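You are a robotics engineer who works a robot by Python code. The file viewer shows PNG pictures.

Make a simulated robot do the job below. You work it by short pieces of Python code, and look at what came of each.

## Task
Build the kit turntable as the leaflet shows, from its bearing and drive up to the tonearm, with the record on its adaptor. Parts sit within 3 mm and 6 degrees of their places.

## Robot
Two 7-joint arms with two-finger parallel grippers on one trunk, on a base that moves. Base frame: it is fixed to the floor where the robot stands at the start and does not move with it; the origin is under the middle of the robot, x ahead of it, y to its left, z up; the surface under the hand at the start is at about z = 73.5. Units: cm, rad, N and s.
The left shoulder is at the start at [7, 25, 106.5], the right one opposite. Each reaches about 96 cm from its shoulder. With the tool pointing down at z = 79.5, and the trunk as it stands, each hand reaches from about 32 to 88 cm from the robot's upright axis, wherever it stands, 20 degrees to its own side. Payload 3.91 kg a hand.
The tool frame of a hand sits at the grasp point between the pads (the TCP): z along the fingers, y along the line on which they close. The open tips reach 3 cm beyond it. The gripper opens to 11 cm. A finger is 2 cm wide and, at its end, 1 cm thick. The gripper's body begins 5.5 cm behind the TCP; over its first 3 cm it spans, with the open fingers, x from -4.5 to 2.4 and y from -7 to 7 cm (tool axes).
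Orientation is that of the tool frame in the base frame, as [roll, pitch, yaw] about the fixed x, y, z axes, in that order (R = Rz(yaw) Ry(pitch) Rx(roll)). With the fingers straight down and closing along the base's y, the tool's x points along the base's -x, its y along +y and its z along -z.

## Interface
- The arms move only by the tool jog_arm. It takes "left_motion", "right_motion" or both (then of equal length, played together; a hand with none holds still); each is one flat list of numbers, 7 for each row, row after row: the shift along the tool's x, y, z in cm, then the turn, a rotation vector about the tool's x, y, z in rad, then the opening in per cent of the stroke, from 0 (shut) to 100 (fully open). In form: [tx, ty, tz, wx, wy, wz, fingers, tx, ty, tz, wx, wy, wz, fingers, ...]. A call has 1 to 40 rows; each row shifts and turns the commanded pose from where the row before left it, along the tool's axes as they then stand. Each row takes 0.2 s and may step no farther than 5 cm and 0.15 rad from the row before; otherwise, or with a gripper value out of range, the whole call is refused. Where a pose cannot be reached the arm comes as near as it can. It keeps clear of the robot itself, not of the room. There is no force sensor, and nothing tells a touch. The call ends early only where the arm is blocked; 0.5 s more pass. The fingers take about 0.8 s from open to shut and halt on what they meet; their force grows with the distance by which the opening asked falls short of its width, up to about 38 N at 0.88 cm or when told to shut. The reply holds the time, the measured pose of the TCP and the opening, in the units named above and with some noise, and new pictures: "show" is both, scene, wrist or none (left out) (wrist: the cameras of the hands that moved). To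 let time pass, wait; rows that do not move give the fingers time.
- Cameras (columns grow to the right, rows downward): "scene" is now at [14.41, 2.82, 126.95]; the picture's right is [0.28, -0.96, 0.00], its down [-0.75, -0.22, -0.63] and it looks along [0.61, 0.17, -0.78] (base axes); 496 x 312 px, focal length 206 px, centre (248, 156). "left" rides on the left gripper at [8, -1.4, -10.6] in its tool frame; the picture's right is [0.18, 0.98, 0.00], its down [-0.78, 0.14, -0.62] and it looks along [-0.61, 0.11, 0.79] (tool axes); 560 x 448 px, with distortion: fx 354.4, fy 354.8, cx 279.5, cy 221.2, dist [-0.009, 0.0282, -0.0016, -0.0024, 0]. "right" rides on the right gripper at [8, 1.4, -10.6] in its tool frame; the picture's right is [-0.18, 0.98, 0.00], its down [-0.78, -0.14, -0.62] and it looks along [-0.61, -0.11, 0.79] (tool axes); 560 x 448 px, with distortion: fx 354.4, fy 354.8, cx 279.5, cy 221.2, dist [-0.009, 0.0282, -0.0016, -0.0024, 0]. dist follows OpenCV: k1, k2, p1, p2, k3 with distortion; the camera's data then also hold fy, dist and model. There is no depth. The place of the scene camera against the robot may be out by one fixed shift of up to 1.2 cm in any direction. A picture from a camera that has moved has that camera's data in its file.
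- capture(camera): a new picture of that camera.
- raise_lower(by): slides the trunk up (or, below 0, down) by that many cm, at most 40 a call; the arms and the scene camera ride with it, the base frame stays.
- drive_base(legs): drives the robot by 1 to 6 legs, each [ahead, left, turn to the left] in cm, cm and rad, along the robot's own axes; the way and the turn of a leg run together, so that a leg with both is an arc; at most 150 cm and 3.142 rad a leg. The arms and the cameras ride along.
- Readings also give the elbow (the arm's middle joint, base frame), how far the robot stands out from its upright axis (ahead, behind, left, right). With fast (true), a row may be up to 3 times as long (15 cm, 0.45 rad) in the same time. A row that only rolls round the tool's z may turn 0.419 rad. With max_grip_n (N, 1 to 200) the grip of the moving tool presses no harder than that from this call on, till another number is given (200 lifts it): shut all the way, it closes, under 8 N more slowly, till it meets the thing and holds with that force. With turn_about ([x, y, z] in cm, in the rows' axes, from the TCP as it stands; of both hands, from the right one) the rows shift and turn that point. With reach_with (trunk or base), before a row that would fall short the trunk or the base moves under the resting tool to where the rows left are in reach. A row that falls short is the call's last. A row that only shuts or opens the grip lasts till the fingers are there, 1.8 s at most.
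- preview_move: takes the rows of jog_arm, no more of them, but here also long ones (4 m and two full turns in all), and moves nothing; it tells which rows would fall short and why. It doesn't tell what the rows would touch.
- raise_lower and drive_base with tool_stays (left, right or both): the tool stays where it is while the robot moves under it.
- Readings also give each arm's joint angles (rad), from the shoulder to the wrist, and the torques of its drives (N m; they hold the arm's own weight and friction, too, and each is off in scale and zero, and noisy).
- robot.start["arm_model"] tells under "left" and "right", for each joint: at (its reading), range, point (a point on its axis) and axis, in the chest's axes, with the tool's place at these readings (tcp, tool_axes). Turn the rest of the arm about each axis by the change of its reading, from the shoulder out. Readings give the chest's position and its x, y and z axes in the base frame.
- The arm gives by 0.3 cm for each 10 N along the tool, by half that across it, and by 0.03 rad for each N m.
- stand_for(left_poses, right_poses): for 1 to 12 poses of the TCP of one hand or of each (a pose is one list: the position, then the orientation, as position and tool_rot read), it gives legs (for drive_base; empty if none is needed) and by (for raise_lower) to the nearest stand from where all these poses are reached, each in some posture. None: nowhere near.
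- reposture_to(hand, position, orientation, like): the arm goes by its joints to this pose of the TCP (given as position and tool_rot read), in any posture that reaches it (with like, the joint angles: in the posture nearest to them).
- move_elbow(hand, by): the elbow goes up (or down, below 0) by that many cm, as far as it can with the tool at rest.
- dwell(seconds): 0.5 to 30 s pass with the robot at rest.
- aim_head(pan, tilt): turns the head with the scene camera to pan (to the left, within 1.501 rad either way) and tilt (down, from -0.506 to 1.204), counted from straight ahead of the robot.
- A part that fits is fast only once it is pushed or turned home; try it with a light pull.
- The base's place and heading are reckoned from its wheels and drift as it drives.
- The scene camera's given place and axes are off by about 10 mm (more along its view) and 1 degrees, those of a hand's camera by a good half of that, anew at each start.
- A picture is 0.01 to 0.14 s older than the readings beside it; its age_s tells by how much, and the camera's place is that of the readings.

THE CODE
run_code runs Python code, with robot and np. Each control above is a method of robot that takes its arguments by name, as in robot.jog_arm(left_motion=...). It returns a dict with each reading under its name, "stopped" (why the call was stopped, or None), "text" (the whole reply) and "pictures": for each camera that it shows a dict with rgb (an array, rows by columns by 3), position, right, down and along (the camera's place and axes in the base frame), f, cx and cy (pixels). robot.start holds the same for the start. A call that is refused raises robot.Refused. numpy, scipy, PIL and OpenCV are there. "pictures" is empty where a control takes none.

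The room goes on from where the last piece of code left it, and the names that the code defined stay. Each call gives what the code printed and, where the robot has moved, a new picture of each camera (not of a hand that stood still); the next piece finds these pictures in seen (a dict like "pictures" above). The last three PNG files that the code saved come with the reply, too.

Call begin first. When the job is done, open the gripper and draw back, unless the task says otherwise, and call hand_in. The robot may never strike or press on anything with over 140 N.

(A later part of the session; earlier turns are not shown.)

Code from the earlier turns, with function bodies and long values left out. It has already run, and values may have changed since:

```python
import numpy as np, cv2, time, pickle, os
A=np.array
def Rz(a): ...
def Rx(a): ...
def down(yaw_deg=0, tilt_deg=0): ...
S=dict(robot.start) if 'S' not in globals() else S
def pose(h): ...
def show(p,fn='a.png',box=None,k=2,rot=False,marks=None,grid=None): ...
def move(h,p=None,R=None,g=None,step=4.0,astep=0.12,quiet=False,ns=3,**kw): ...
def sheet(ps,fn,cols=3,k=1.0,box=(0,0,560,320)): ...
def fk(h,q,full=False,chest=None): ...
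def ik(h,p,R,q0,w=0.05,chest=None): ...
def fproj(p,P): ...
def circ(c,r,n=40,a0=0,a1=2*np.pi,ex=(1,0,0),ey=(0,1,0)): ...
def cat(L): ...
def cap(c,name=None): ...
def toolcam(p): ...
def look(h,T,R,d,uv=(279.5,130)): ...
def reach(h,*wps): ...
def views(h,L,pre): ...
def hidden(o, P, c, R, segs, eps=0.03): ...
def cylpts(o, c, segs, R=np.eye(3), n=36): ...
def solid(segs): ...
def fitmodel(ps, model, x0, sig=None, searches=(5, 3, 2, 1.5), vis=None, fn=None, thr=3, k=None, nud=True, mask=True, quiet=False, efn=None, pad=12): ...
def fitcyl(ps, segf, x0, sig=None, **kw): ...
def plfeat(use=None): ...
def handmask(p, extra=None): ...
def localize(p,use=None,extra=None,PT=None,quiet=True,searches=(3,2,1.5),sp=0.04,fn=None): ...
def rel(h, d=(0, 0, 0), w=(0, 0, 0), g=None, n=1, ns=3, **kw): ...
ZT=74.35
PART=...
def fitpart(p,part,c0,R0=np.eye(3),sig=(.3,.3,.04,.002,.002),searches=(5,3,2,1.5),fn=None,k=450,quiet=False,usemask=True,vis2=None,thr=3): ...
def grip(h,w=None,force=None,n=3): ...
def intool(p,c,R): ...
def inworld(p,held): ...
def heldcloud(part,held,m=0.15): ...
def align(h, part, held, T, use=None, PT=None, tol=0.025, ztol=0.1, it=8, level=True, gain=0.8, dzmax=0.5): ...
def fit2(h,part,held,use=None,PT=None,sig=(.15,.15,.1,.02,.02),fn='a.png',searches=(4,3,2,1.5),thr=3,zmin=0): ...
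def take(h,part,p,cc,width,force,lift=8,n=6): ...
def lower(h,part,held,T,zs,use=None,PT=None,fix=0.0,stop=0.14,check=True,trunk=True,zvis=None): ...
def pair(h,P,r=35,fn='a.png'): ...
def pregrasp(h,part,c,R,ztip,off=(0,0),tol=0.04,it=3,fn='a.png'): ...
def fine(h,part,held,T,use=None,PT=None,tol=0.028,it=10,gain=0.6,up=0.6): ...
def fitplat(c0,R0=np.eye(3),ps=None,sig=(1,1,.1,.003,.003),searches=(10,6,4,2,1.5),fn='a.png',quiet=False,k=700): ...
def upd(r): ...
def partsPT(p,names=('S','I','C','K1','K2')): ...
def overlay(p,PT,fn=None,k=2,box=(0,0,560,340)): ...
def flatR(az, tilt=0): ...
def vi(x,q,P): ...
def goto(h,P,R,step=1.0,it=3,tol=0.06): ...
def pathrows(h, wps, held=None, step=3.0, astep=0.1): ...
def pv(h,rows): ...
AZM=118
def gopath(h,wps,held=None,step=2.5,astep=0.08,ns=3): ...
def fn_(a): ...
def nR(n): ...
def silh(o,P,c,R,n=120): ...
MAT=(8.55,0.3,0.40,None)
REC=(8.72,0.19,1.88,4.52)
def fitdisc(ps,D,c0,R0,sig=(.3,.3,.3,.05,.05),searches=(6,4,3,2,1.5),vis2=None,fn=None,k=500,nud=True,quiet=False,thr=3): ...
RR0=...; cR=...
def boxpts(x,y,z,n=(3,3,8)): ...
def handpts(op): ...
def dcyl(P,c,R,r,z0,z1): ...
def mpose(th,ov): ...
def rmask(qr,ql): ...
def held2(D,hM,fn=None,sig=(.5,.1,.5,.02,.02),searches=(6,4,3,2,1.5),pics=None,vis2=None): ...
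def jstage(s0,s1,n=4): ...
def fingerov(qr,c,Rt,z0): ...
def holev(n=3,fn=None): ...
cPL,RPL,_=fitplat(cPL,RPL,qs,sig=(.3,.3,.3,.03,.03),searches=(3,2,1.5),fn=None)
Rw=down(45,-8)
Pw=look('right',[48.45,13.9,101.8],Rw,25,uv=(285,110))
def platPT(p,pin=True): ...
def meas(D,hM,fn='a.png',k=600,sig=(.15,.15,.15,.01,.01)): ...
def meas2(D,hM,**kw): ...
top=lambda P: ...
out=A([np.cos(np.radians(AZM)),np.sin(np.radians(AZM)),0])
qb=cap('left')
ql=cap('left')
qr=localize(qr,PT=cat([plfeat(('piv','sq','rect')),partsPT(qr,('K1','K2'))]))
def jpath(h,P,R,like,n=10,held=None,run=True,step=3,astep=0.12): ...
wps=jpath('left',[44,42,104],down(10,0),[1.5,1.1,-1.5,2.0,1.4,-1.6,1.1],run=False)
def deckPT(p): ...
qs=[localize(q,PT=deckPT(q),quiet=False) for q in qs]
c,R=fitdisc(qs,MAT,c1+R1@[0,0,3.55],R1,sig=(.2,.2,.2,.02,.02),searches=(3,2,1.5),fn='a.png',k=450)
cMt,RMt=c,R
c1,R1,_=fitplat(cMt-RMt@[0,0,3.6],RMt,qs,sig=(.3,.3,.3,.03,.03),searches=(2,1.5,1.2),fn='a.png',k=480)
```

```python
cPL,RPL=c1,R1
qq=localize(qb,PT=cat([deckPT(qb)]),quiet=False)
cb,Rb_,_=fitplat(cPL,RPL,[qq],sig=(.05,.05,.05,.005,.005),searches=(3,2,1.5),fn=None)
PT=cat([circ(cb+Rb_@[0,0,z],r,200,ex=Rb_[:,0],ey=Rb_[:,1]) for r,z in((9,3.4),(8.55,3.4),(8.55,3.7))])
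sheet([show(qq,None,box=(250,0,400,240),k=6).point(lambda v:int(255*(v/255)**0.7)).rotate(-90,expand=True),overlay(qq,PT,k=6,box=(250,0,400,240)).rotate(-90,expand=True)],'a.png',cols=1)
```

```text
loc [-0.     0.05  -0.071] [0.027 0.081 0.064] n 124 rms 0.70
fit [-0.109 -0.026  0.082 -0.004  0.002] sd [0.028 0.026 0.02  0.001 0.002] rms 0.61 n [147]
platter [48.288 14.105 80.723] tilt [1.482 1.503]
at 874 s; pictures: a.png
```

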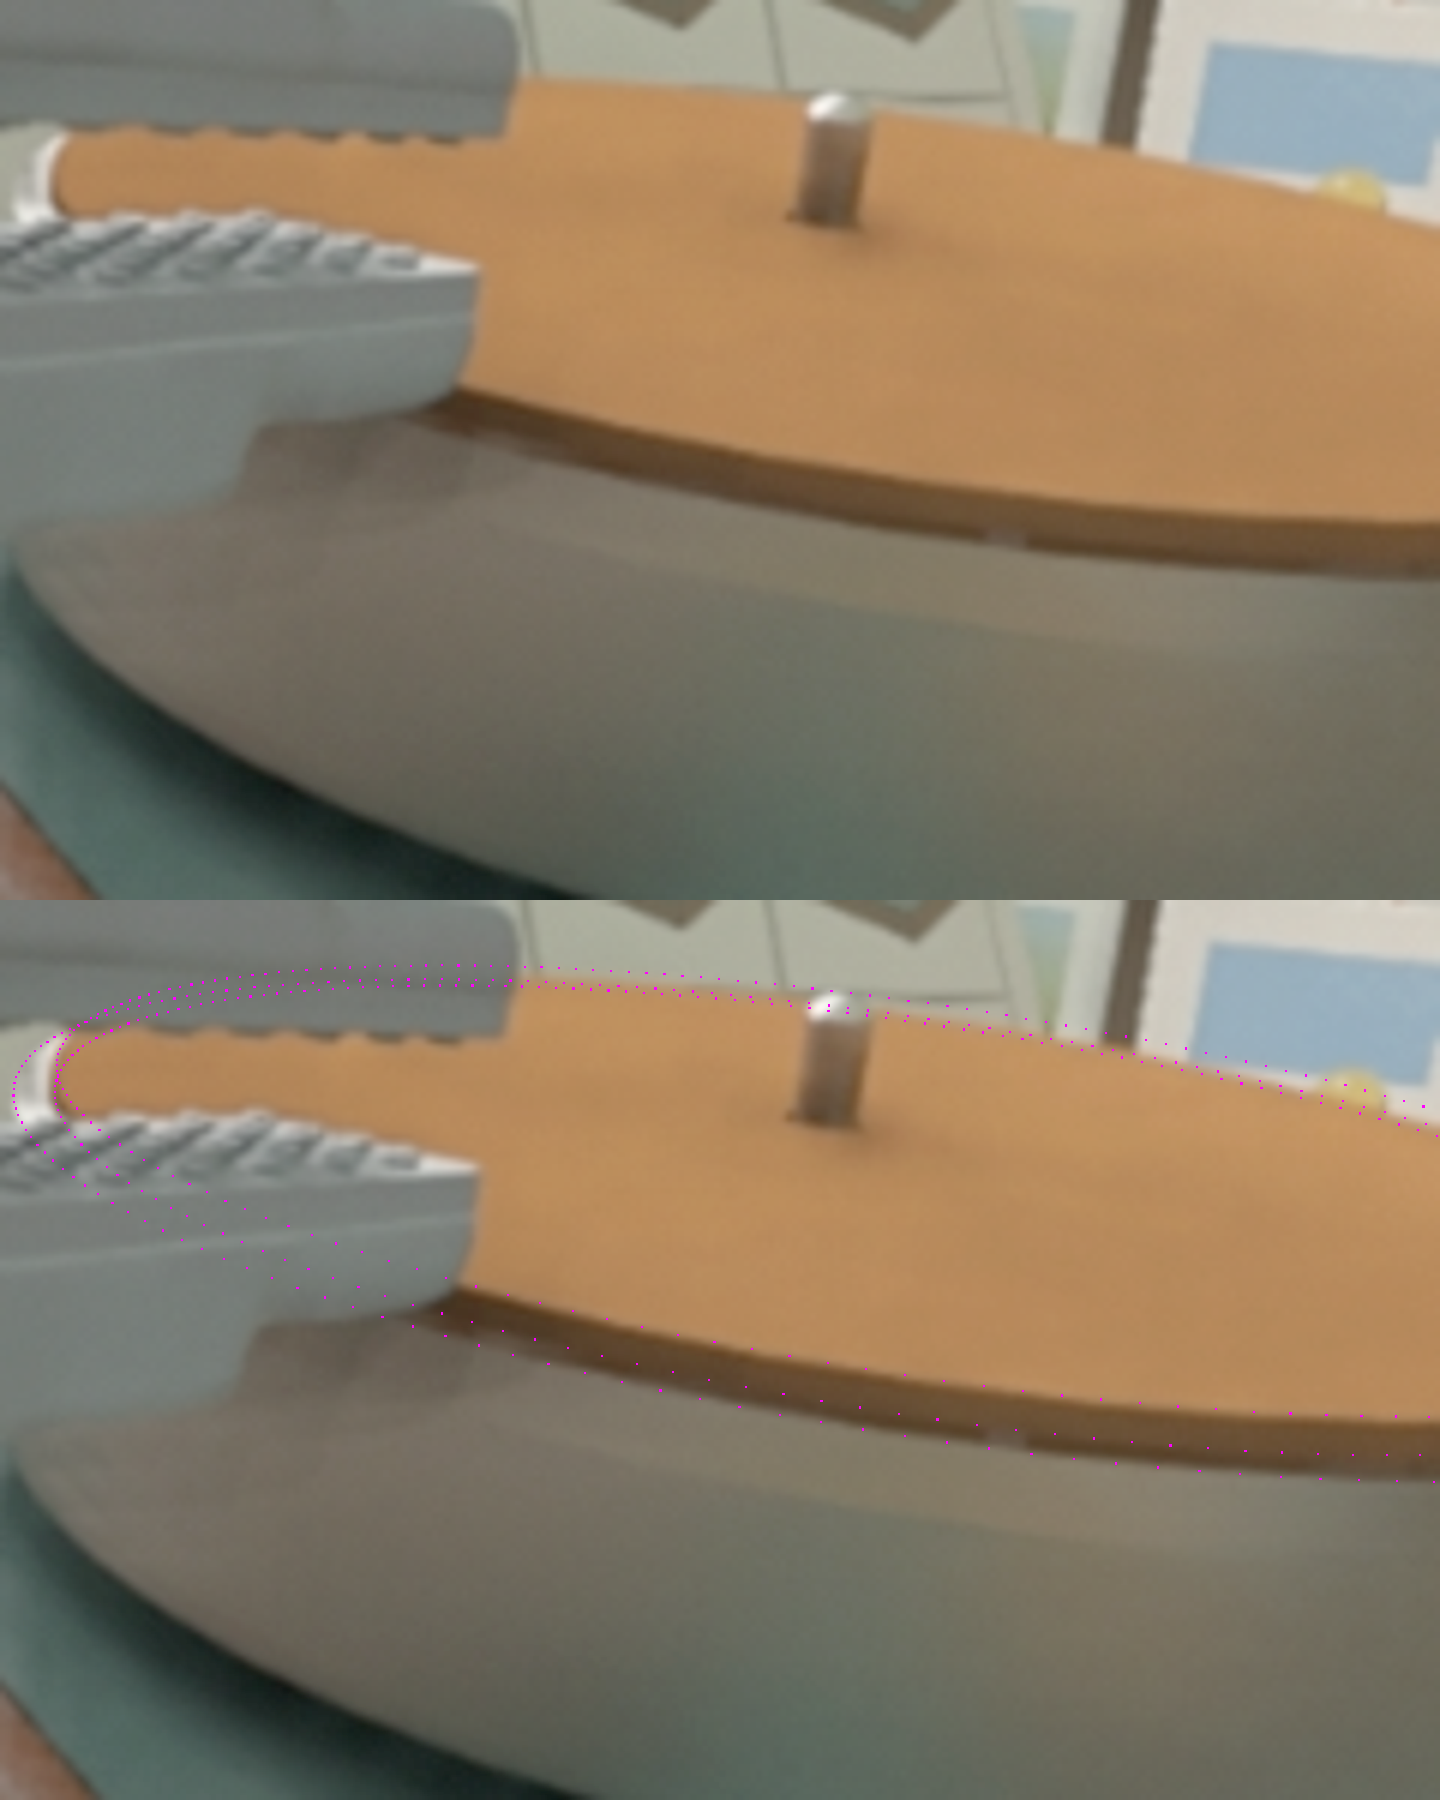

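```python
print(S['chest position'])
move('right',[44,-14,116],down(30,10),quiet=True)
move('left',[40,52,108],down(-15,0),quiet=True)
upd(robot.raise_lower(by=-20.0))
print(pose('left')[0],pose('right')[0],S['left_joint angles'],S['left_elbow'])
Ra=down(-15,0);cA=A([39.616,54.644,ZT])
move('left',[39.6,54.64,82],Ra,g=5.2/11*100,step=2)
q=cap('left');cA,_,im=fitpart(q,'adap',cA,searches=(8,5,3,2,1.5));im.save('b.png')
cc,p=pregrasp('left','adap',cA,Ra,ZT+0.2)
```

```text
[ -4.728   0.321 129.72 ]
[39.957 51.849 88.11 ] [ 43.842 -14.12   96.11 ] [2.072, 1.534, -2.142, 1.963, 1.557, -1.496, 0.164] [  4.9  65.2 110. ]
left at [39.583 54.565 82.07 ] err [ 0.017  0.075 -0.07 ] [-0.125  0.33  -0.004] open 5.17
fit [ 0.144  0.04  -0.018 -0.    -0.   ] sd [0.013 0.005 0.028 0.002 0.002] rms 0.32 n [133]
part [39.76  54.685 74.33 ] d [ 0.131  0.094 -4.531] w [-0.047  0.309  0.012]
part [39.823 54.594 74.328] d [ 0.035 -0.006  0.163] w [-0.17  -0.197  0.064]
part [39.713 54.62  74.317] d [-0.122  0.015  0.072] w [-0.153 -0.196  0.041]
at 885 s; pictures: scene, right, left, b.png, a.png
```

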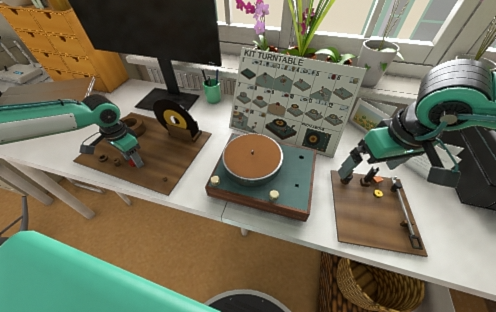

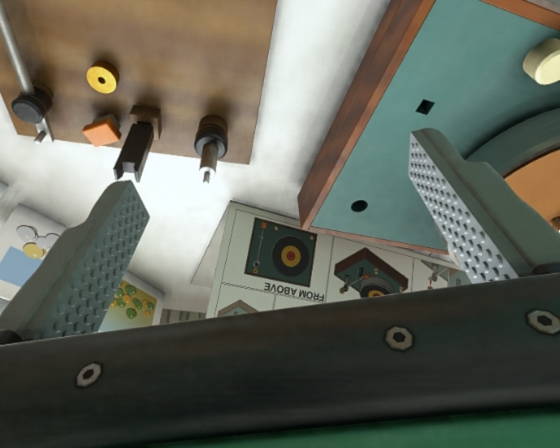

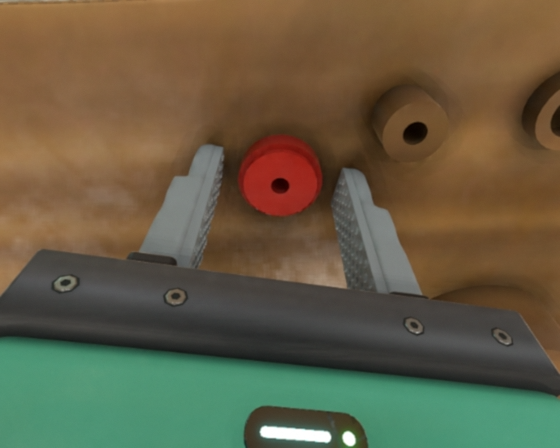

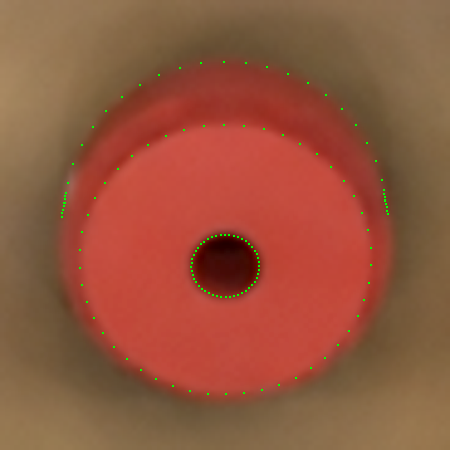

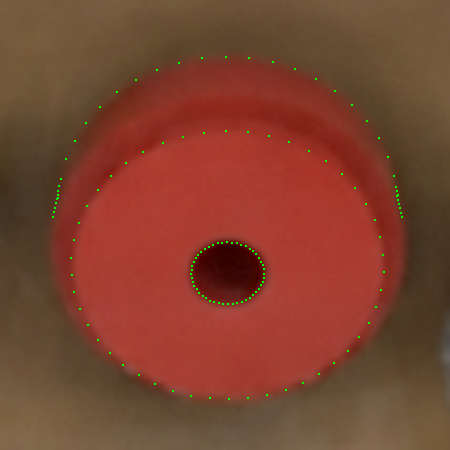

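```python
held=take('left','adap',p,cc,3.7,14,lift=8)
rel('left',[0,0,8],n=3,ns=0)
upd(robot.move_elbow(hand='left',by=-6));print(S['left_joint angles'],S['left_elbow'])
TA=A([48.27,14.21,90.0]);Rb=down(-35,0)
gopath('left',[([42,34,92],Ra),(TA,Rb)],held[0],step=3,astep=0.1)
Rw=down(45,35);Pw=look('right',[48.3,14.2,86.5],Rw,29,uv=(285,105));print(Pw)
if reach('right',(Pw+[0,0,6],Rw),(Pw,Rw)): gopath('right',[(Pw+[0,0,6],Rw),(Pw,Rw)],step=3,astep=0.1)
```

```text
pre [ 0.121 -0.017  3.161]
open 4.39
open 3.62
fit [ 0.031  0.005  0.005 -0.    -0.001] sd [0.01  0.006 0.014 0.004 0.004] rms 0.54 n [104]
held [ 0.092 -0.004  3.157] open 3.62
[0.543, 1.487, -0.387, 1.909, 1.546, -1.744, 0.079] [  5.5  64.8 107.1]
left err [-0.389 -1.091  0.507] [ 0.203 -0.068 -1.841] q [1.403, 0.681, -1.304, 1.92, 1.501, -1.761, 0.635] elbow [ 33.7  49.1 104.9] open 3.62
t: 899.2
left_position: [48.55, 14.42, 92.65]
left_tool_rot: [-3.138, 0.001, 2.554]
left_opening: 3.62
left_joint angles: [1.403, 0.681, -1.304, 1.92, 1.501, -1.761, 0.635]
left_joint torques: [21.41, 1.79, 9.65, 0.9, 0.01, 0.09, -0.06]
left_elbow: [33.84, 48.42, 104.92]
right_position: [43.49, -15.06, 96.07]
right_tool_rot: [3.14, 0.179, -2.626]
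right_opening: 11.01
right_joint angles: [2.037, 0.
Traceback (most recent call last):
  File "code148", line 5, in <module>
    gopath('left',[([42,34,92],Ra),(TA,Rb)],held[0],step=3,astep=0.1)
    ~~~~~~^^^^^^^^^^^^^^^^^^^^^^^^^^^^^^^^^^^^^^^^^^^^^^^^^^^^^^^^^^^
  File "code122", line 5, in gopath
    if np.linalg.norm(e)>1 or np.linalg.norm(w)>3 or r['stopped']: print(r['text'][:400]);raise RuntimeError('short')
                                                                                          ^^^^^^^^^^^^^^^^^^^^^^^^^^^
RuntimeError: short
at 899 s; pictures: scene, left, b.png
```

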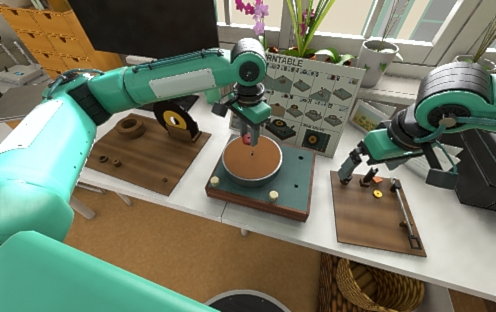

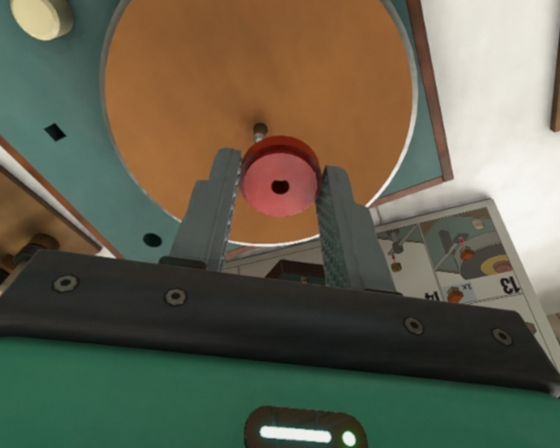

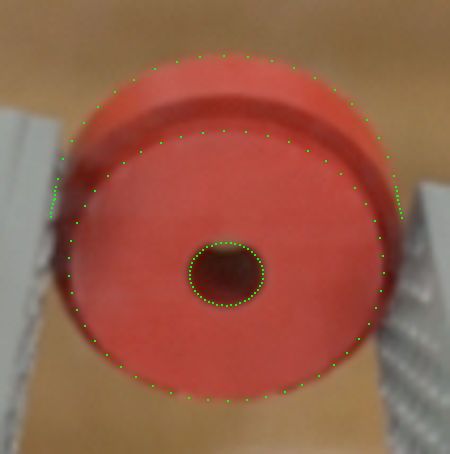

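```python
Rw=down(45,35);Pw=look('right',[48.3,14.2,86.5],Rw,30,uv=(285,105));print(Pw)
if reach('right',(Pw+[0,0,6],Rw),(Pw,Rw)): gopath('right',[(Pw+[0,0,6],Rw),(Pw,Rw)],step=3,astep=0.1)
goto('left',A([48.27,14.21,90.5])-Rb@held[0],Rb,it=2)
def stackPT(p,zt=3.7,extra=()):
    segs=[(9.0,0,3.4,'tsb'),(8.55,3.4,3.69,'t')]+list(extra);P,T=cylpts(p['position'],cPL,segs,RPL,120);v=~hidden(p['position'],P,cPL,RPL,solid(segs));Q,U=deckPT(p)
    return np.vstack([P[v],Q]),np.vstack([T[v],U])
PTa=stackPT(cap('left'))
held,p,w=fit2('left','adap',held,PT=PTa)
c,R=inworld(p,held);print(c)
p['mask']=handmask(p,heldcloud('adap',held));
x,_=fitcyl([p,w],lambda x:[(0.338,84.45,85.5,'s')],[48.288,14.197],[.1,.1],searches=(3,2,1.5),fn='b.png',k=350)
```

```text
[ 39.213   4.93  100.15 ]
right err [ 0.013 -0.26   0.03 ] [ 0.438 -0.199  0.172] q [2.035, 0.374, -1.801, 2.236, -1.854, 1.0, -1.901] elbow [ 36.1 -37.7 126.3] open 11.01
left err [-0.036  0.09   0.084] [0.182 0.199 0.05 ]
fit [ 0.036 -0.024 -0.035 -0.009 -0.007] sd [0.011 0.011 0.018 0.009 0.007] rms 0.51 n [104, 27]
held [ 0.092 -0.004  3.157] -> [ 0.049 -0.004  3.192] tilt [0.917 0.697]
[48.329 14.02  90.375]
fit [48.303 14.156] sd [0.029 0.02 ] rms 0.65 n [14, 16]
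at 905 s; pictures: scene, right, left, a.png, b.png
```

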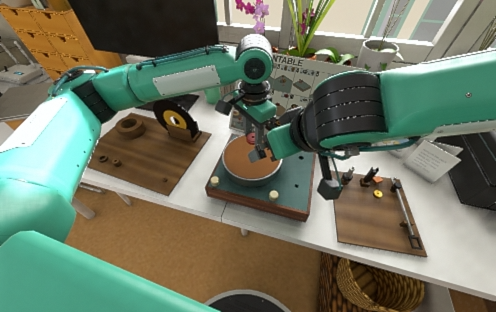

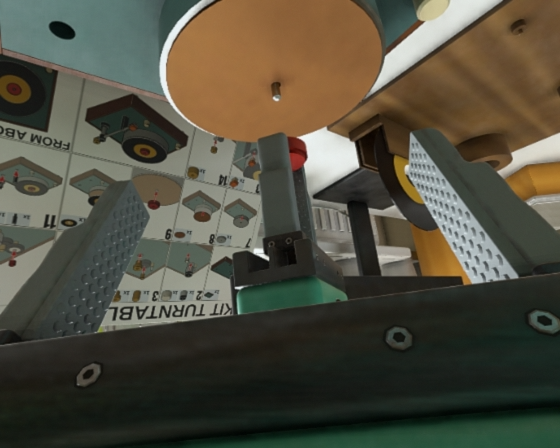

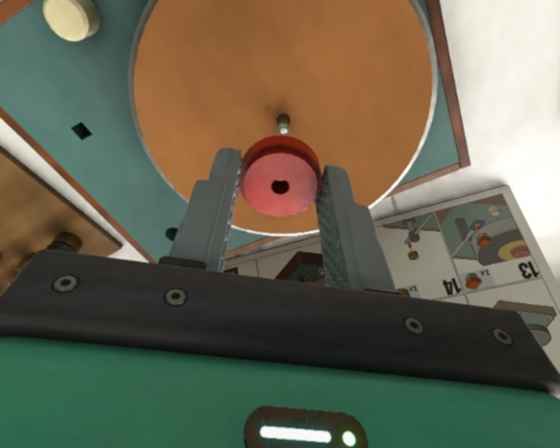

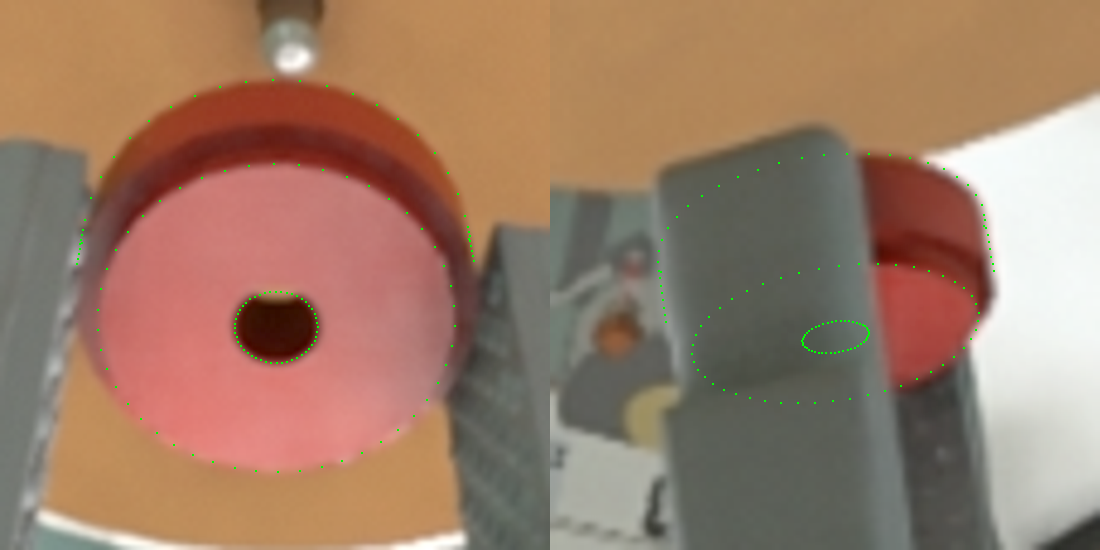

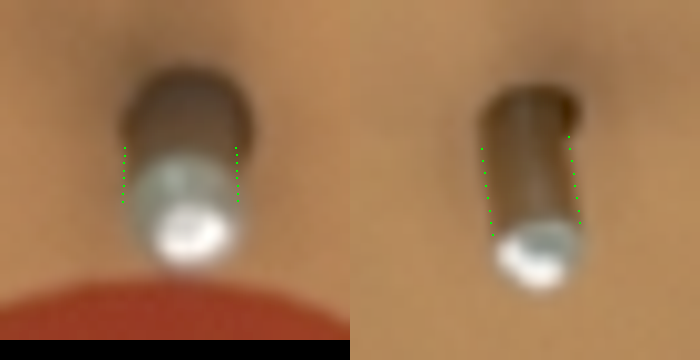

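```python
held=(A([0.07,-0.004,3.175]),held[1]);TA=A([48.28,14.19,86.1])
upd(robot.raise_lower(by=-4.25));PTa=stackPT(cap('left'))
p,c=align('left','adap',held,TA,PT=PTa,level=False,it=3,tol=0.03)
if np.linalg.norm(c[:2]-TA[:2])>0.03: p,c=fine('left','adap',held,TA,PT=PTa,it=8)
if np.linalg.norm(c[:2]-TA[:2])<0.045:
    p,c,ok=lower('left','adap',held,[48.29,14.18,84.33],[85.75,85.5,85.3,85.1,84.8,84.55,84.35,84.15],PT=PTa)
pair('left',c+[0,0,0.6],r=60)
```

```text
d [ 0.074  0.236 -0.075] tilt [0.962 0.804]
  d [-0.015 -0.01   0.051] tilt [0.938 0.738]
  z 85.75 lag 0.03 off [0.032 0.017] slip 0.00 open 3.62 dtq [-1.02  0.22 -0.15  0.11 -0.13  0.04 -0.03]
  z 85.50 lag 0.03 off [0.033 0.038] slip -0.01 open 3.62 dtq [-0.73  0.7   0.02  0.01 -0.05  0.06 -0.06]
  z 85.30 lag 0.05 off [0.036 0.039] slip -0.01 open 3.62 dtq [-0.87  0.79  0.11  0.11 -0.09  0.08 -0.05]
  z 85.10 lag 0.03 off [0.053 0.026] slip -0.01 open 3.62 dtq [-0.93  0.59  0.34  0.22  0.02  0.07 -0.09]
  z 84.80 lag 0.05 off [0.047 0.043] slip 0.00 open 3.62 dtq [-0.77  0.93 -0.43  0.18 -0.06  0.09 -0.04]
  z 84.55 lag 0.02 off [0.031 0.067] slip -0.01 open 3.62 dtq [-0.85  0.94 -0.13  0.22 -0.08  0.05 -0.09]
  z 84.35 lag 0.03 off [ 0.048 -0.023] slip 0.07 open 3.62 dtq [-0.96  0.17 -0.4  -0.24 -0.08  0.09 -0.11]
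  z 84.15 lag 0.20 off [0.056 0.011] slip 0.01 open 3.62 dtq [-1.87 -0.17 -1.54 -0.39  0.12  0.04 -0.08]
  CONTACT
at 913 s; pictures: scene, right, left, a.png
```

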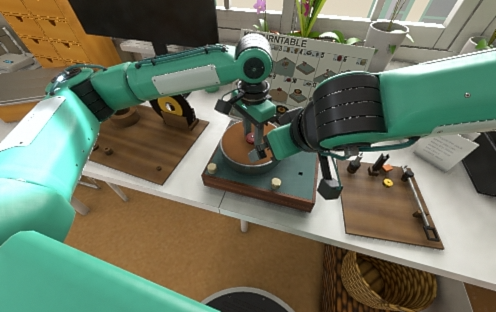

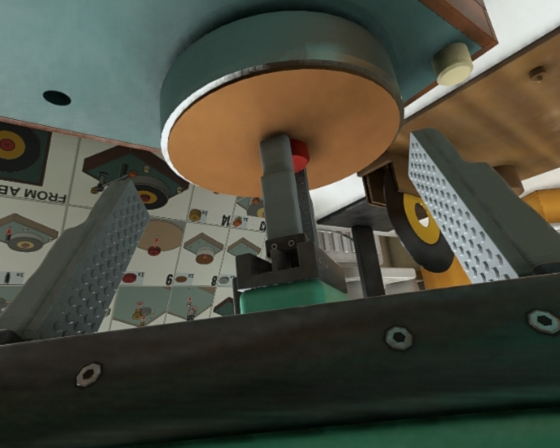

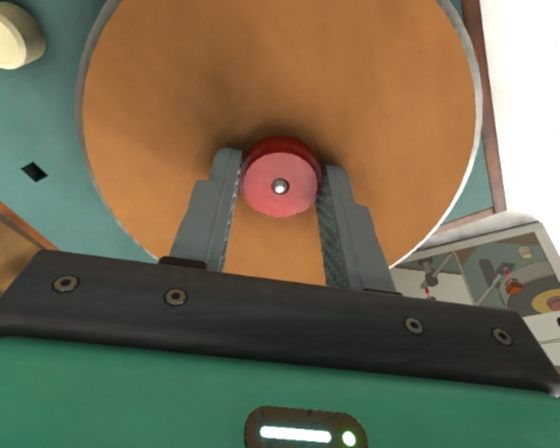

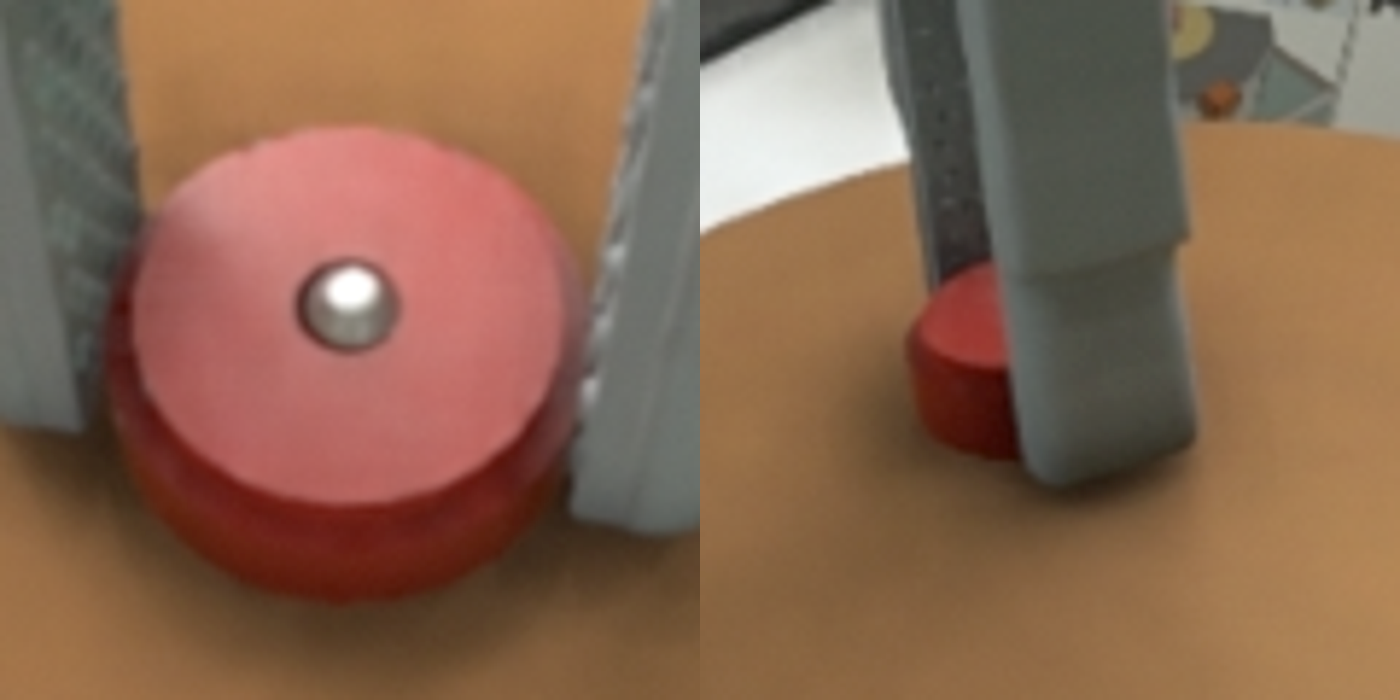

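```python
upd(robot.raise_lower(by=0.16))
def adapos():
    p=cap('left');p=localize(p,extra=heldcloud('adap',held),PT=deckPT(p));return inworld(p,held)[0]
for i in range(3):
    c=adapos();d=A([48.51,13.99])-c[:2];print(c,d)
    if np.linalg.norm(d)<0.05: break
    rel('left',[d[0],d[1],0],n=2)
grip('left',4.8);rel('left',[0,0,1.5],n=2,ns=0);upd(robot.raise_lower(by=6));grip('left',11)
def stackfit(qs,fn='a.png',top='adap'):
    global cPL,RPL
    qs=[localize(q,PT=deckPT(q)) for q in qs]
    cPL,RPL,_=fitplat(cPL,RPL,qs,sig=(.3,.3,.05,.03,.03),searches=(3,2,1.5),fn=None,quiet=True);segs=PART['adap'];c0=cPL+RPL@[0,0,3.7]
    x,_=fitmodel(qs,lambda x,q:cylpts(q['position'],c0+x,segs,RPL,48),np.zeros(3),(.2,.2,.2),(4,3,2,1.5),lambda x,q,P:~hidden(q['position'],P,c0+x,RPL,solid(segs))&((P[:,2]>c0[2]+0.4)|(top=='adap')),fn,k=400,quiet=True);print('adaptor',c0+x);return qs,c0+x
qs,cAd=stackfit([cap('left'),cap('right')])
```

```text
[48.32  14.197 84.367] [ 0.19  -0.207]
[48.466 14.049 84.402] [ 0.044 -0.059]
[48.571 14.039 84.365] [-0.061 -0.049]
open 4.8
open 11.0
platter [48.375 14.107 80.68 ] tilt [0.97  1.291]
adaptor [48.322 14.075 84.352]
at 921 s; pictures: scene, right, left, a.png
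```

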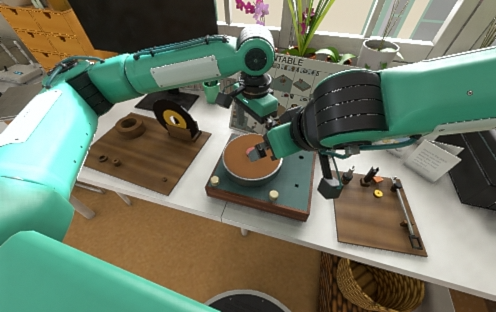

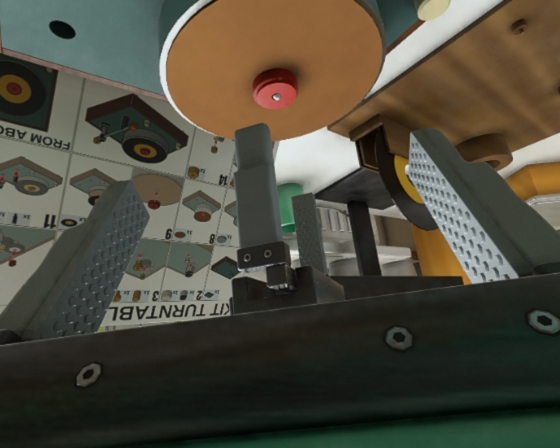

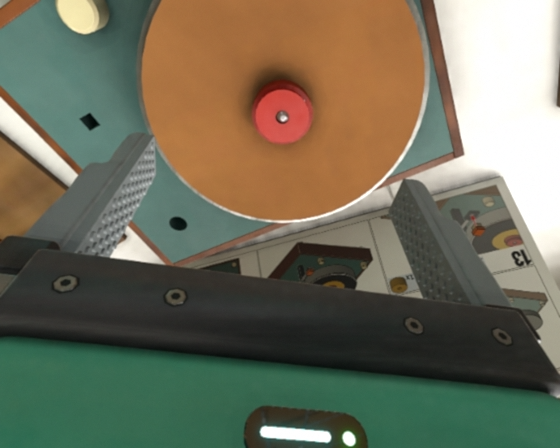

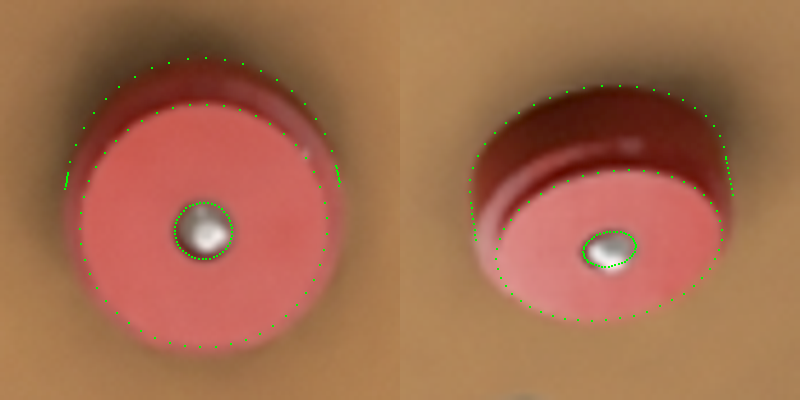

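```python
gopath('right',[([42,-4,106],down(45,20)),([44,-10,108],down(45,15))],step=3,astep=0.1)
Rm=Rz(-0.028)@down(90,0)
gopath('left',[([48.3,16,101],down(-30,0)),([50,32,102],down(30,0)),([55.9,45.78,101],Rm)],step=3,astep=0.1)
grip('left',2.0);goto('left',[55.9,45.78,96.5],Rm,step=2)
ql=cap('left');vr=lambda q,P:P[:,2]>80.3
c,R=fitdisc([ql],REC,cR,RR0,sig=(.2,.05,.05,.02,.02),searches=(4,3,2,1.5),vis2=vr,fn='a.png',nud=False,k=700);print(c,R[:,2],intool(ql,c,R))
print(S['chest position'],S['left_joint angles'])
```

```text
right err [ 0.033  0.118 -0.14 ] [-0.468 -0.047 -0.159] q [2.157, 0.696, -1.763, 2.053, -1.223, 1.306, -2.604] elbow [ 28.6 -48.9 126.9] open 11.01
left err [ 0.059 -0.119 -0.01 ] [0.18  0.258 0.306] q [1.696, 1.091, -1.464, 1.531, 1.618, -1.784, 1.984] elbow [ 21.8  59.6 112. ] open 11.0
open 2.31
left err [-0.028  0.046  0.063] [-0.451 -0.185  0.291]
fit [-0.041 -0.004  0.008  0.002 -0.005] sd [0.007 0.022 0.038 0.001 0.001] rms 0.46 n [108]
[55.847 45.781 83.025] [ 0.999 -0.028  0.023] (array([ 0.059,  0.036, 13.413]), array([[ 0.008, -1.   , -0.005],
       [-0.027,  0.005, -1.   ],
       [ 1.   ,  0.008, -0.026]]))
[ -4.727   0.211 109.49 ] [1.635, 1.1, -1.499, 1.552, 1.592, -1.703, 1.993]
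at 939 s; pictures: scene, right, left, a.png
```

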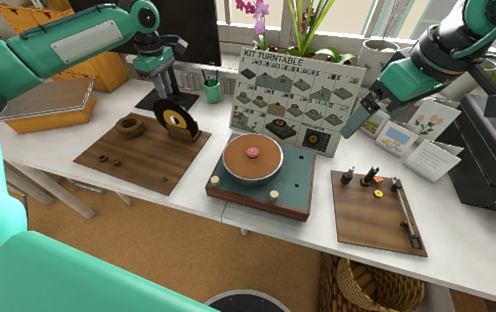

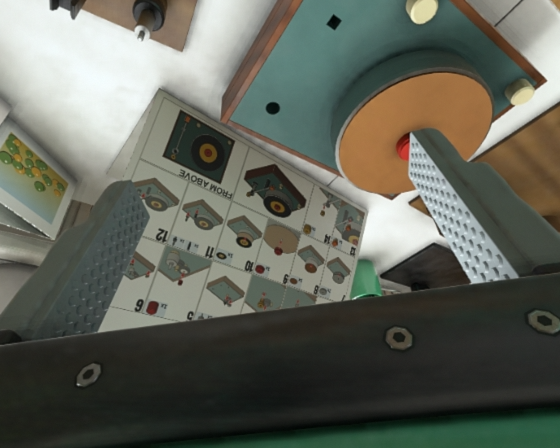

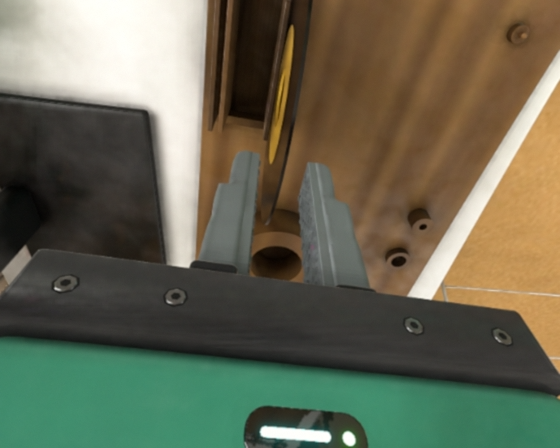

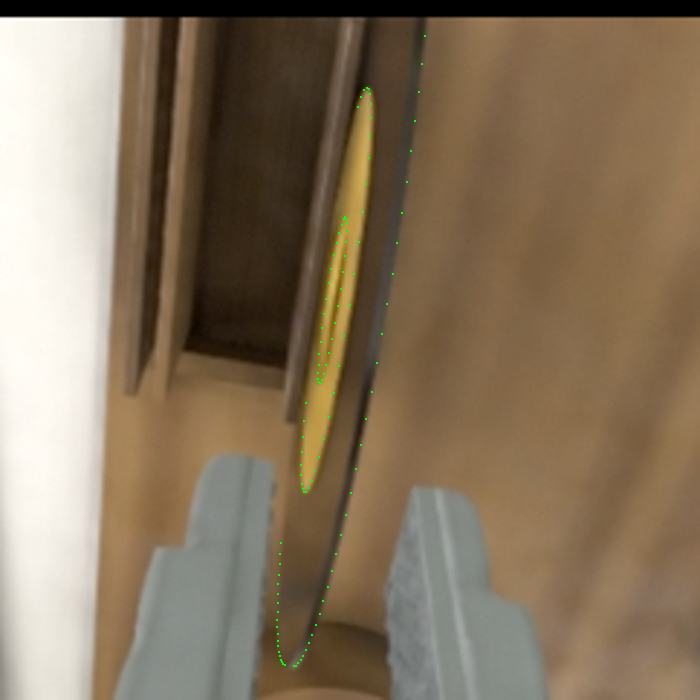

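```python
cR,RR0=c,R
Pg=A([55.97,45.78,83.05+8.72+3-3.4])
goto('left',Pg,Rm,step=1.0,it=3)
ql=cap('left');c,R=fitdisc([ql],REC,cR,RR0,sig=(.1,.05,.05,.01,.01),searches=(4,3,2,1.5),vis2=vr,nud=False);print(c,R[:,2],intool(ql,c,R)[0])
grip('left',1.0);grip('left',None,200,n=2)
hR=(A([0,0,8.32]),A([[0,-1,0],[0,0,-1],[1,0,0.]]))
def heldL(D,hR,fn=None,vis2=None):
    ql=cap('left');tc=toolcam(ql);tc['mask']=handmask(ql)
    c,R=fitdisc([tc],D,hR[0],hR[1],sig=(.3,.02,.5,.01,.01),searches=(5,3,2,1.5),nud=False,fn=fn,k=600,quiet=True,vis2=vis2);print('t %.1f in hand'%S['t'],c,R[:,2],'open',ql['open']);return c,R
vrk=lambda q,P:P[:,2]<11
h=heldL(REC,hR,vis2=vrk)
upd(robot.raise_lower(by=1.0));h=heldL(REC,h,vis2=vrk);upd(robot.dwell(seconds=2));h=heldL(REC,h,'a.png',vis2=vrk)
```

```text
left err [0.017 0.013 0.133] [0.148 0.14  0.278]
fit [ 0.028 -0.089 -0.031 -0.     0.   ] sd [0.005 0.02  0.039 0.001 0.001] rms 0.42 n [98]
[55.875 45.692 82.994] [ 0.999 -0.028  0.023] [0.057 0.096 8.243]
open 0.98
open 0.11
t 944.7 in hand [0.067 0.021 8.649] [-0.001 -1.    -0.003] open 0.11
t 945.6 in hand [0.033 0.028 8.62 ] [-0.002 -1.    -0.002] open 0.11
t 947.6 in hand [0.006 0.036 8.862] [-0.001 -1.    -0.004] open 0.11
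at 948 s; pictures: scene, right, left, a.png
```

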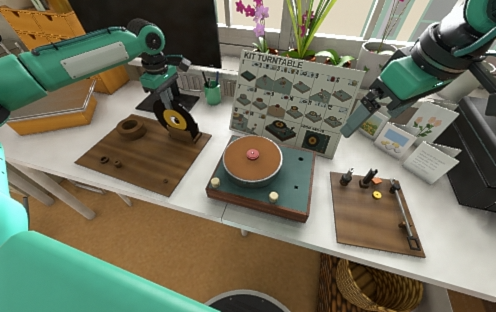

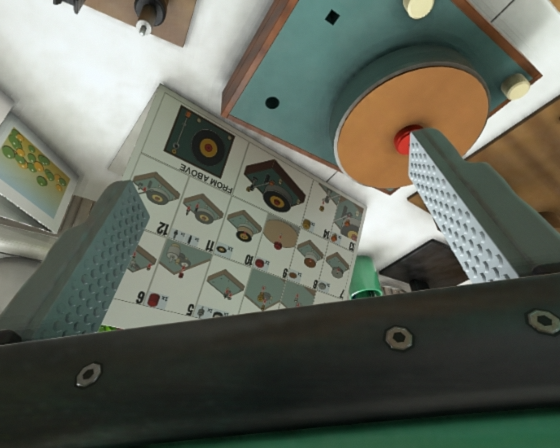

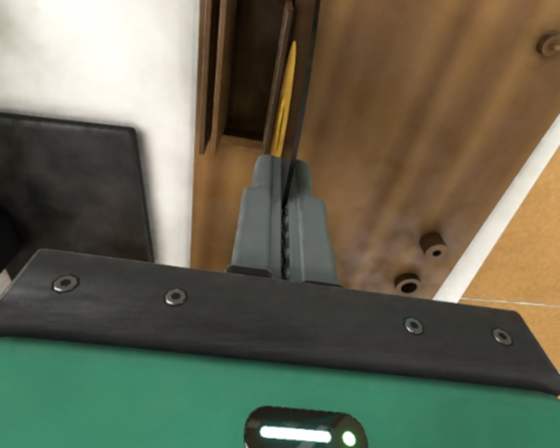

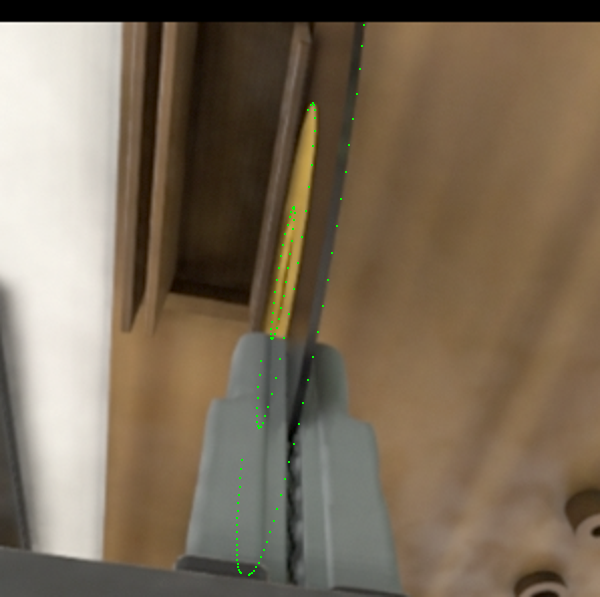

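```python
def labv(n=2):
    g=np.mean([cap('left')['rgb'].astype('f4') for i in range(n)],0);w=g[15:100,280:303];y=(w[...,0]+w[...,1])/2-w[...,2];pr=y.max(1);hi=np.median(pr[50:70]);lo=np.median(pr[:8]);k=np.where(pr>(hi+lo)/2)[0][0]
    return round(float(15+k-1+((hi+lo)/2-pr[k-1])/(pr[k]-pr[k-1])),2)
tc=toolcam(cap('left'))
for z in(8.24,8.6,9): print(z,fproj(tc,circ([0.05,-0.095,z],4.52,200,ex=(1,0,0),ey=(0,0,1))[0])[:,1].min())
print(labv(),labv())
for i in range(2): upd(robot.dwell(seconds=2));print('dwell',labv())
rel('left',[0,0.6,0.8],n=1,ns=0);rel('left',[0,-0.6,0.8],n=1);print('moved',labv(),S['left_opening'])
upd(robot.dwell(seconds=2));print('dwell',labv())
```

```text
8.24 41.480548171409936
8.6 40.031646675277585
9 38.463965814277344
41.59 41.59
dwell 41.52
dwell 41.53
moved 41.13 0.11
dwell 41.16
at 955 s; pictures: scene, left
```

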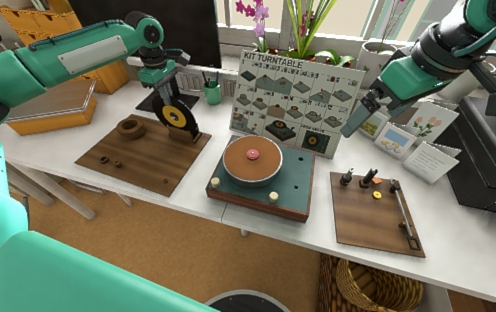

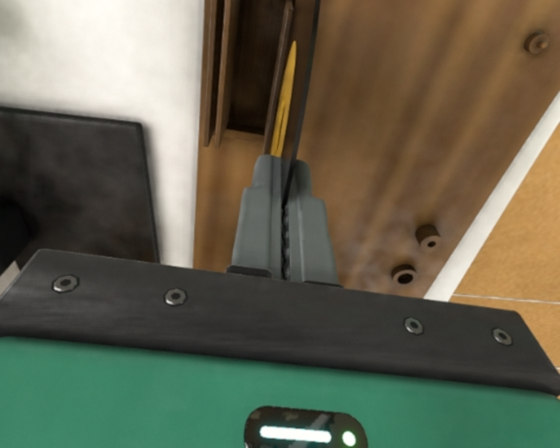

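```python
upd(robot.raise_lower(by=5.0));print(labv());upd(robot.raise_lower(by=8.0));print(labv())
hR=(A([0.05,0,8.3]),hR[1])
q0=A(S['left_joint angles']);ch0=A(S['chest position']);print(q0,ch0,inworld(cap('left'),hR)[0])
Rf=flatR(AZM,6.5);Pf=A([48.35,14.1,ch0[2]-29])-Rf@hR[0]
q1,e=ik('left',Pf,Rf,[1.2,1.2,-1.95,1.95,0.85,0.55,1.75]);print(q1,e)
for s in np.linspace(0,1,11):
    P,R,pts=fk('left',q0+(q1-q0)*s,True);c=P+R@hR[0];n=R[:,1];H=P+handpts(0.3)@R.T
    M=c+circ([0,0,0],8.72,60,ex=R[:,0],ey=R[:,2])[0]
    print('%.1f'%s,c.round(1),'n',n.round(2),'gx %.2f'%R[2,0],'low %.1f'%M[:,2].min(),'xmax %.1f'%M[:,0].max(),'hand low %.1f'%H[:,2].min(),'elbow',pts[3].round(0))
```

```text
41.51
41.77
[ 1.585  1.11  -1.522  1.566  1.573 -1.628  1.995] [ -4.676   0.161 123.39 ] [56.038 45.655 98.496]
[ 1.26   1.226 -1.98   2.017  0.817  0.469  1.824] 3.331193249272697e-05
0.0 [55.7 45.5 98.8] n [-1.    0.03 -0.  ] gx -0.00 low 90.1 xmax 56.0 hand low 104.1 elbow [ 22.  60. 124.]
0.1 [58.9 44.2 95.6] n [-0.98  0.09 -0.15] gx -0.01 low 87.0 xmax 60.4 hand low 100.6 elbow [ 21.  60. 123.]
0.2 [61.5 42.5 93. ] n [-0.94  0.16 -0.29] gx -0.01 low 84.7 xmax 64.4 hand low 97.7 elbow [ 21.  60. 122.]
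0.3 [63.5 40.2 91.1] n [-0.88  0.23 -0.43] gx -0.01 low 83.2 xmax 67.7 hand low 95.4 elbow [ 20.  61. 122.]
0.4 [64.7 37.1 89.7] n [-0.78  0.29 -0.55] gx -0.01 low 82.4 xmax 70.1 hand low 93.5 elbow [ 20.  61. 121.]
0.5 [64.8 33.5 89. ] n [-0.67  0.34 -0.66] gx -0.01 low 82.4 xmax 71.3 hand low 92.1 elbow [ 19.  61. 121.]
0.6 [63.8 29.4 88.8] n [-0.54  0.37 -0.76] gx -0.01 low 83.1 xmax 71.1 hand low 91.3 elbow [ 19.  61. 120.]
0.7 [61.5 25.1 89.2] n [-0.41  0.36 -0.84] gx -0.01 low 84.5 xmax 69.5 hand low 90.7 elbow [ 18.  61. 119.]
0.8 [58.2 20.9 90.2] n [-0.27  0.31 -0.91] gx -0.01 low 86.6 xmax 66.5 hand low 89.5 elbow [ 17.  62. 119.]
0.9 [53.7 17.1 92. ] n [-0.15  0.22 -0.96] gx -0.00 low 89.6 xmax 62.3 hand low 89.0 elbow [ 17.  62. 118.]
1.0 [48.4 14.1 94.4] n [-0.05  0.1  -0.99] gx -0.00 low 93.4 xmax 57.1 hand low 89.0 elbow [ 16.  62. 118.]
at 958 s; pictures: scene, right, left
```

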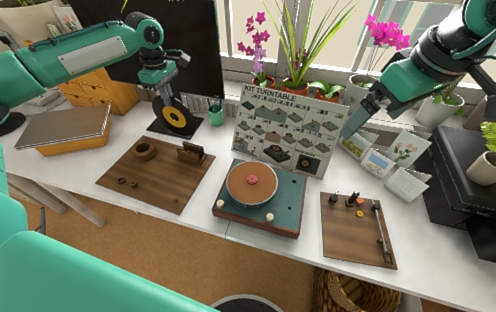

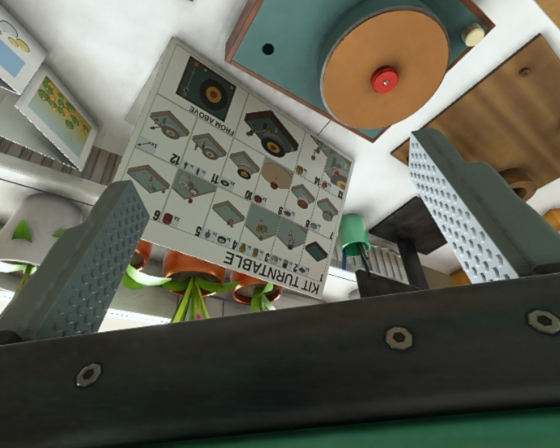

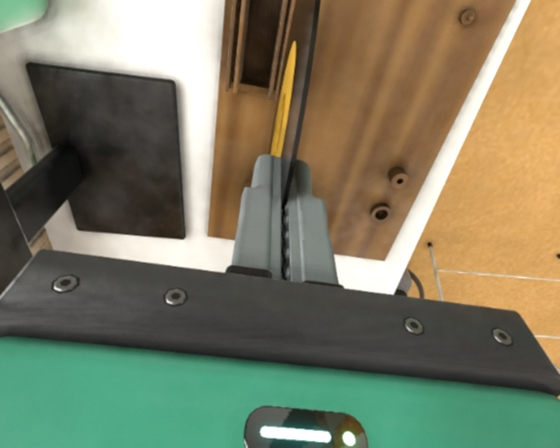

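```python
c0=inworld(cap('left'),hR)[0];cE=A([48.35,14.1,95.5]);WP=[];qq=q0.copy()
for s in np.linspace(0,1,21)[1:]:
    P,R=fk('left',q0+(q1-q0)*s);c=c0+(cE-c0)*s+np.sin(np.pi*s)*A([5.0,1.5,-0.5]);WP.append((c,R))
    qq,e=ik('left',c-R@hR[0],R,qq);M=c+circ([0,0,0],8.72,60,ex=R[:,0],ey=R[:,2])[0]
    if len(WP)%2==0: print('%.2f'%s,c.round(1),qq.round(2),'%.3f'%e,'low %.1f xmax %.1f'%(M[:,2].min(),M[:,0].max()))
WP[-1]=(cE,Rf)
print(pv('left',pathrows('left',WP,hR[0],step=5,astep=0.15)))
```

```text
0.10 [56.8 43.  98. ] [ 1.56  1.15 -1.51  1.7   1.5  -1.48  2.03] 0.000 low 89.4 xmax 58.3
0.20 [57.4 40.2 97.6] [ 1.53  1.2  -1.51  1.83  1.42 -1.33  2.05] 0.000 low 89.3 xmax 60.3
0.30 [57.8 37.4 97.2] [ 1.48  1.24 -1.51  1.94  1.33 -1.17  2.06] 0.000 low 89.3 xmax 62.0
0.40 [57.7 34.5 96.8] [ 1.43  1.29 -1.52  2.03  1.24 -0.99  2.04] 0.000 low 89.5 xmax 63.1
0.50 [57.2 31.4 96.5] [ 1.37  1.33 -1.53  2.1   1.15 -0.79  2.01] 0.000 low 89.9 xmax 63.7
0.60 [56.2 28.1 96.2] [ 1.31  1.36 -1.56  2.14  1.08 -0.57  1.96] 0.000 low 90.5 xmax 63.5
0.70 [54.7 24.8 96. ] [ 1.25  1.38 -1.59  2.15  1.05 -0.34  1.87] 0.000 low 91.3 xmax 62.7
0.80 [52.8 21.3 95.8] [ 1.33  1.37 -1.8   2.14  1.2  -0.07  1.63] 0.001 low 92.2 xmax 61.2
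0.90 [50.7 17.7 95.6] [ 1.49  1.3  -2.1   2.1   0.96  0.23  1.8 ] 0.000 low 93.3 xmax 59.3
1.00 [48.4 14.1 95.5] [ 1.4   1.22 -2.12  2.04  0.89  0.49  1.78] 0.000 low 94.5 xmax 57.1
20 every row is in reach
True
at 958 s; pictures: scene
```

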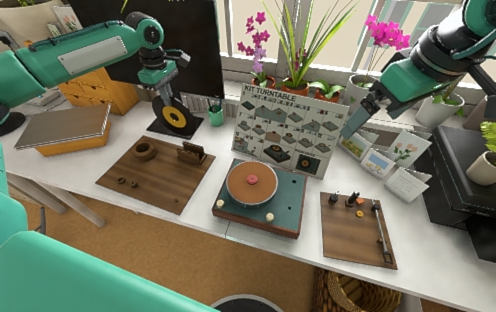

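```python
v0=labv()
for i in range(0,20,2):
    gopath('left',WP[i:i+2],hR[0],step=1.1,astep=0.035,ns=2);v=labv();print(i,'label',v)
    if abs(v-v0)>2.5 or S['left_opening']<0.05: print('SLIP');break
```

```text
left err [-0.006  0.069 -0.064] [-0.052  0.408  0.181] q [1.555, 1.159, -1.501, 1.719, 1.494, -1.487, 2.04] elbow [ 19.7  60.9 123.6] open 0.11
0 label 42.38
left err [-0.01  -0.038  0.02 ] [-0.255 -0.28  -0.231] q [1.517, 1.197, -1.491, 1.84, 1.408, -1.349, 2.066] elbow [ 18.3  61.8 122.6] open 0.11
2 label 42.31
left err [ 0.011 -0.099 -0.037] [ 0.199  0.057 -0.015] q [1.466, 1.248, -1.478, 1.951, 1.321, -1.183, 2.065] elbow [ 16.5  62.5 122. ] open 0.11
4 label 42.27
left err [ 0.068  0.105 -0.006] [ 0.087  0.197 -0.133] q [1.403, 1.29, -1.478, 2.046, 1.222, -1.005, 2.058] elbow [ 14.6  63.3 121.3] open 0.11
6 label 41.52
left err [ 0.062  0.02  -0.168] [-0.189 -0.149  0.128] q [1.391, 1.332, -1.538, 2.107, 1.152, -0.806, 2.021] elbow [ 13.2  63.3 121.3] open 0.11
8 label 41.57
left err [-0.109  0.03   0.008] [0.185 0.119 0.077] q [1.311, 1.367, -1.553, 2.147, 1.08, -0.574, 1.967] elbow [ 11.6  64.  120.6] open 0.11
10 label 41.5
left err [ 0.023 -0.095  0.071] [-0.229 -0.29   0.064] q [1.243, 1.386, -1.58, 2.164, 1.061, -0.353, 1.869] elbow [ 11.   63.9 120.1] open 0.11
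12 label 41.25
left err [-0.004 -0.115 -0.046] [ 0.077  0.178 -0.142] q [1.216, 1.379, -1.672, 2.157, 1.136, -0.093, 1.682] elbow [ 10.8  64.3 119.8] open 0.11
14 label 41.52
left err [ 0.009  0.128 -0.009] [-0.067 -0.011 -0.075] q [1.538, 1.288, -2.166, 2.107, 1.068, 0.25, 1.689] elbow [ 14.6  63.2 122.7] open 0.11
16 label 41.48
left err [0.063 0.171 0.323] [ 0.218 -0.015  0.3  ] q [1.421, 1.204, -2.164, 2.035, 0.93, 0.51, 1.737] elbow [ 17.3  61.7 120.5] open 0.11
18 label 41.15
at 976 s; pictures: scene, left
```

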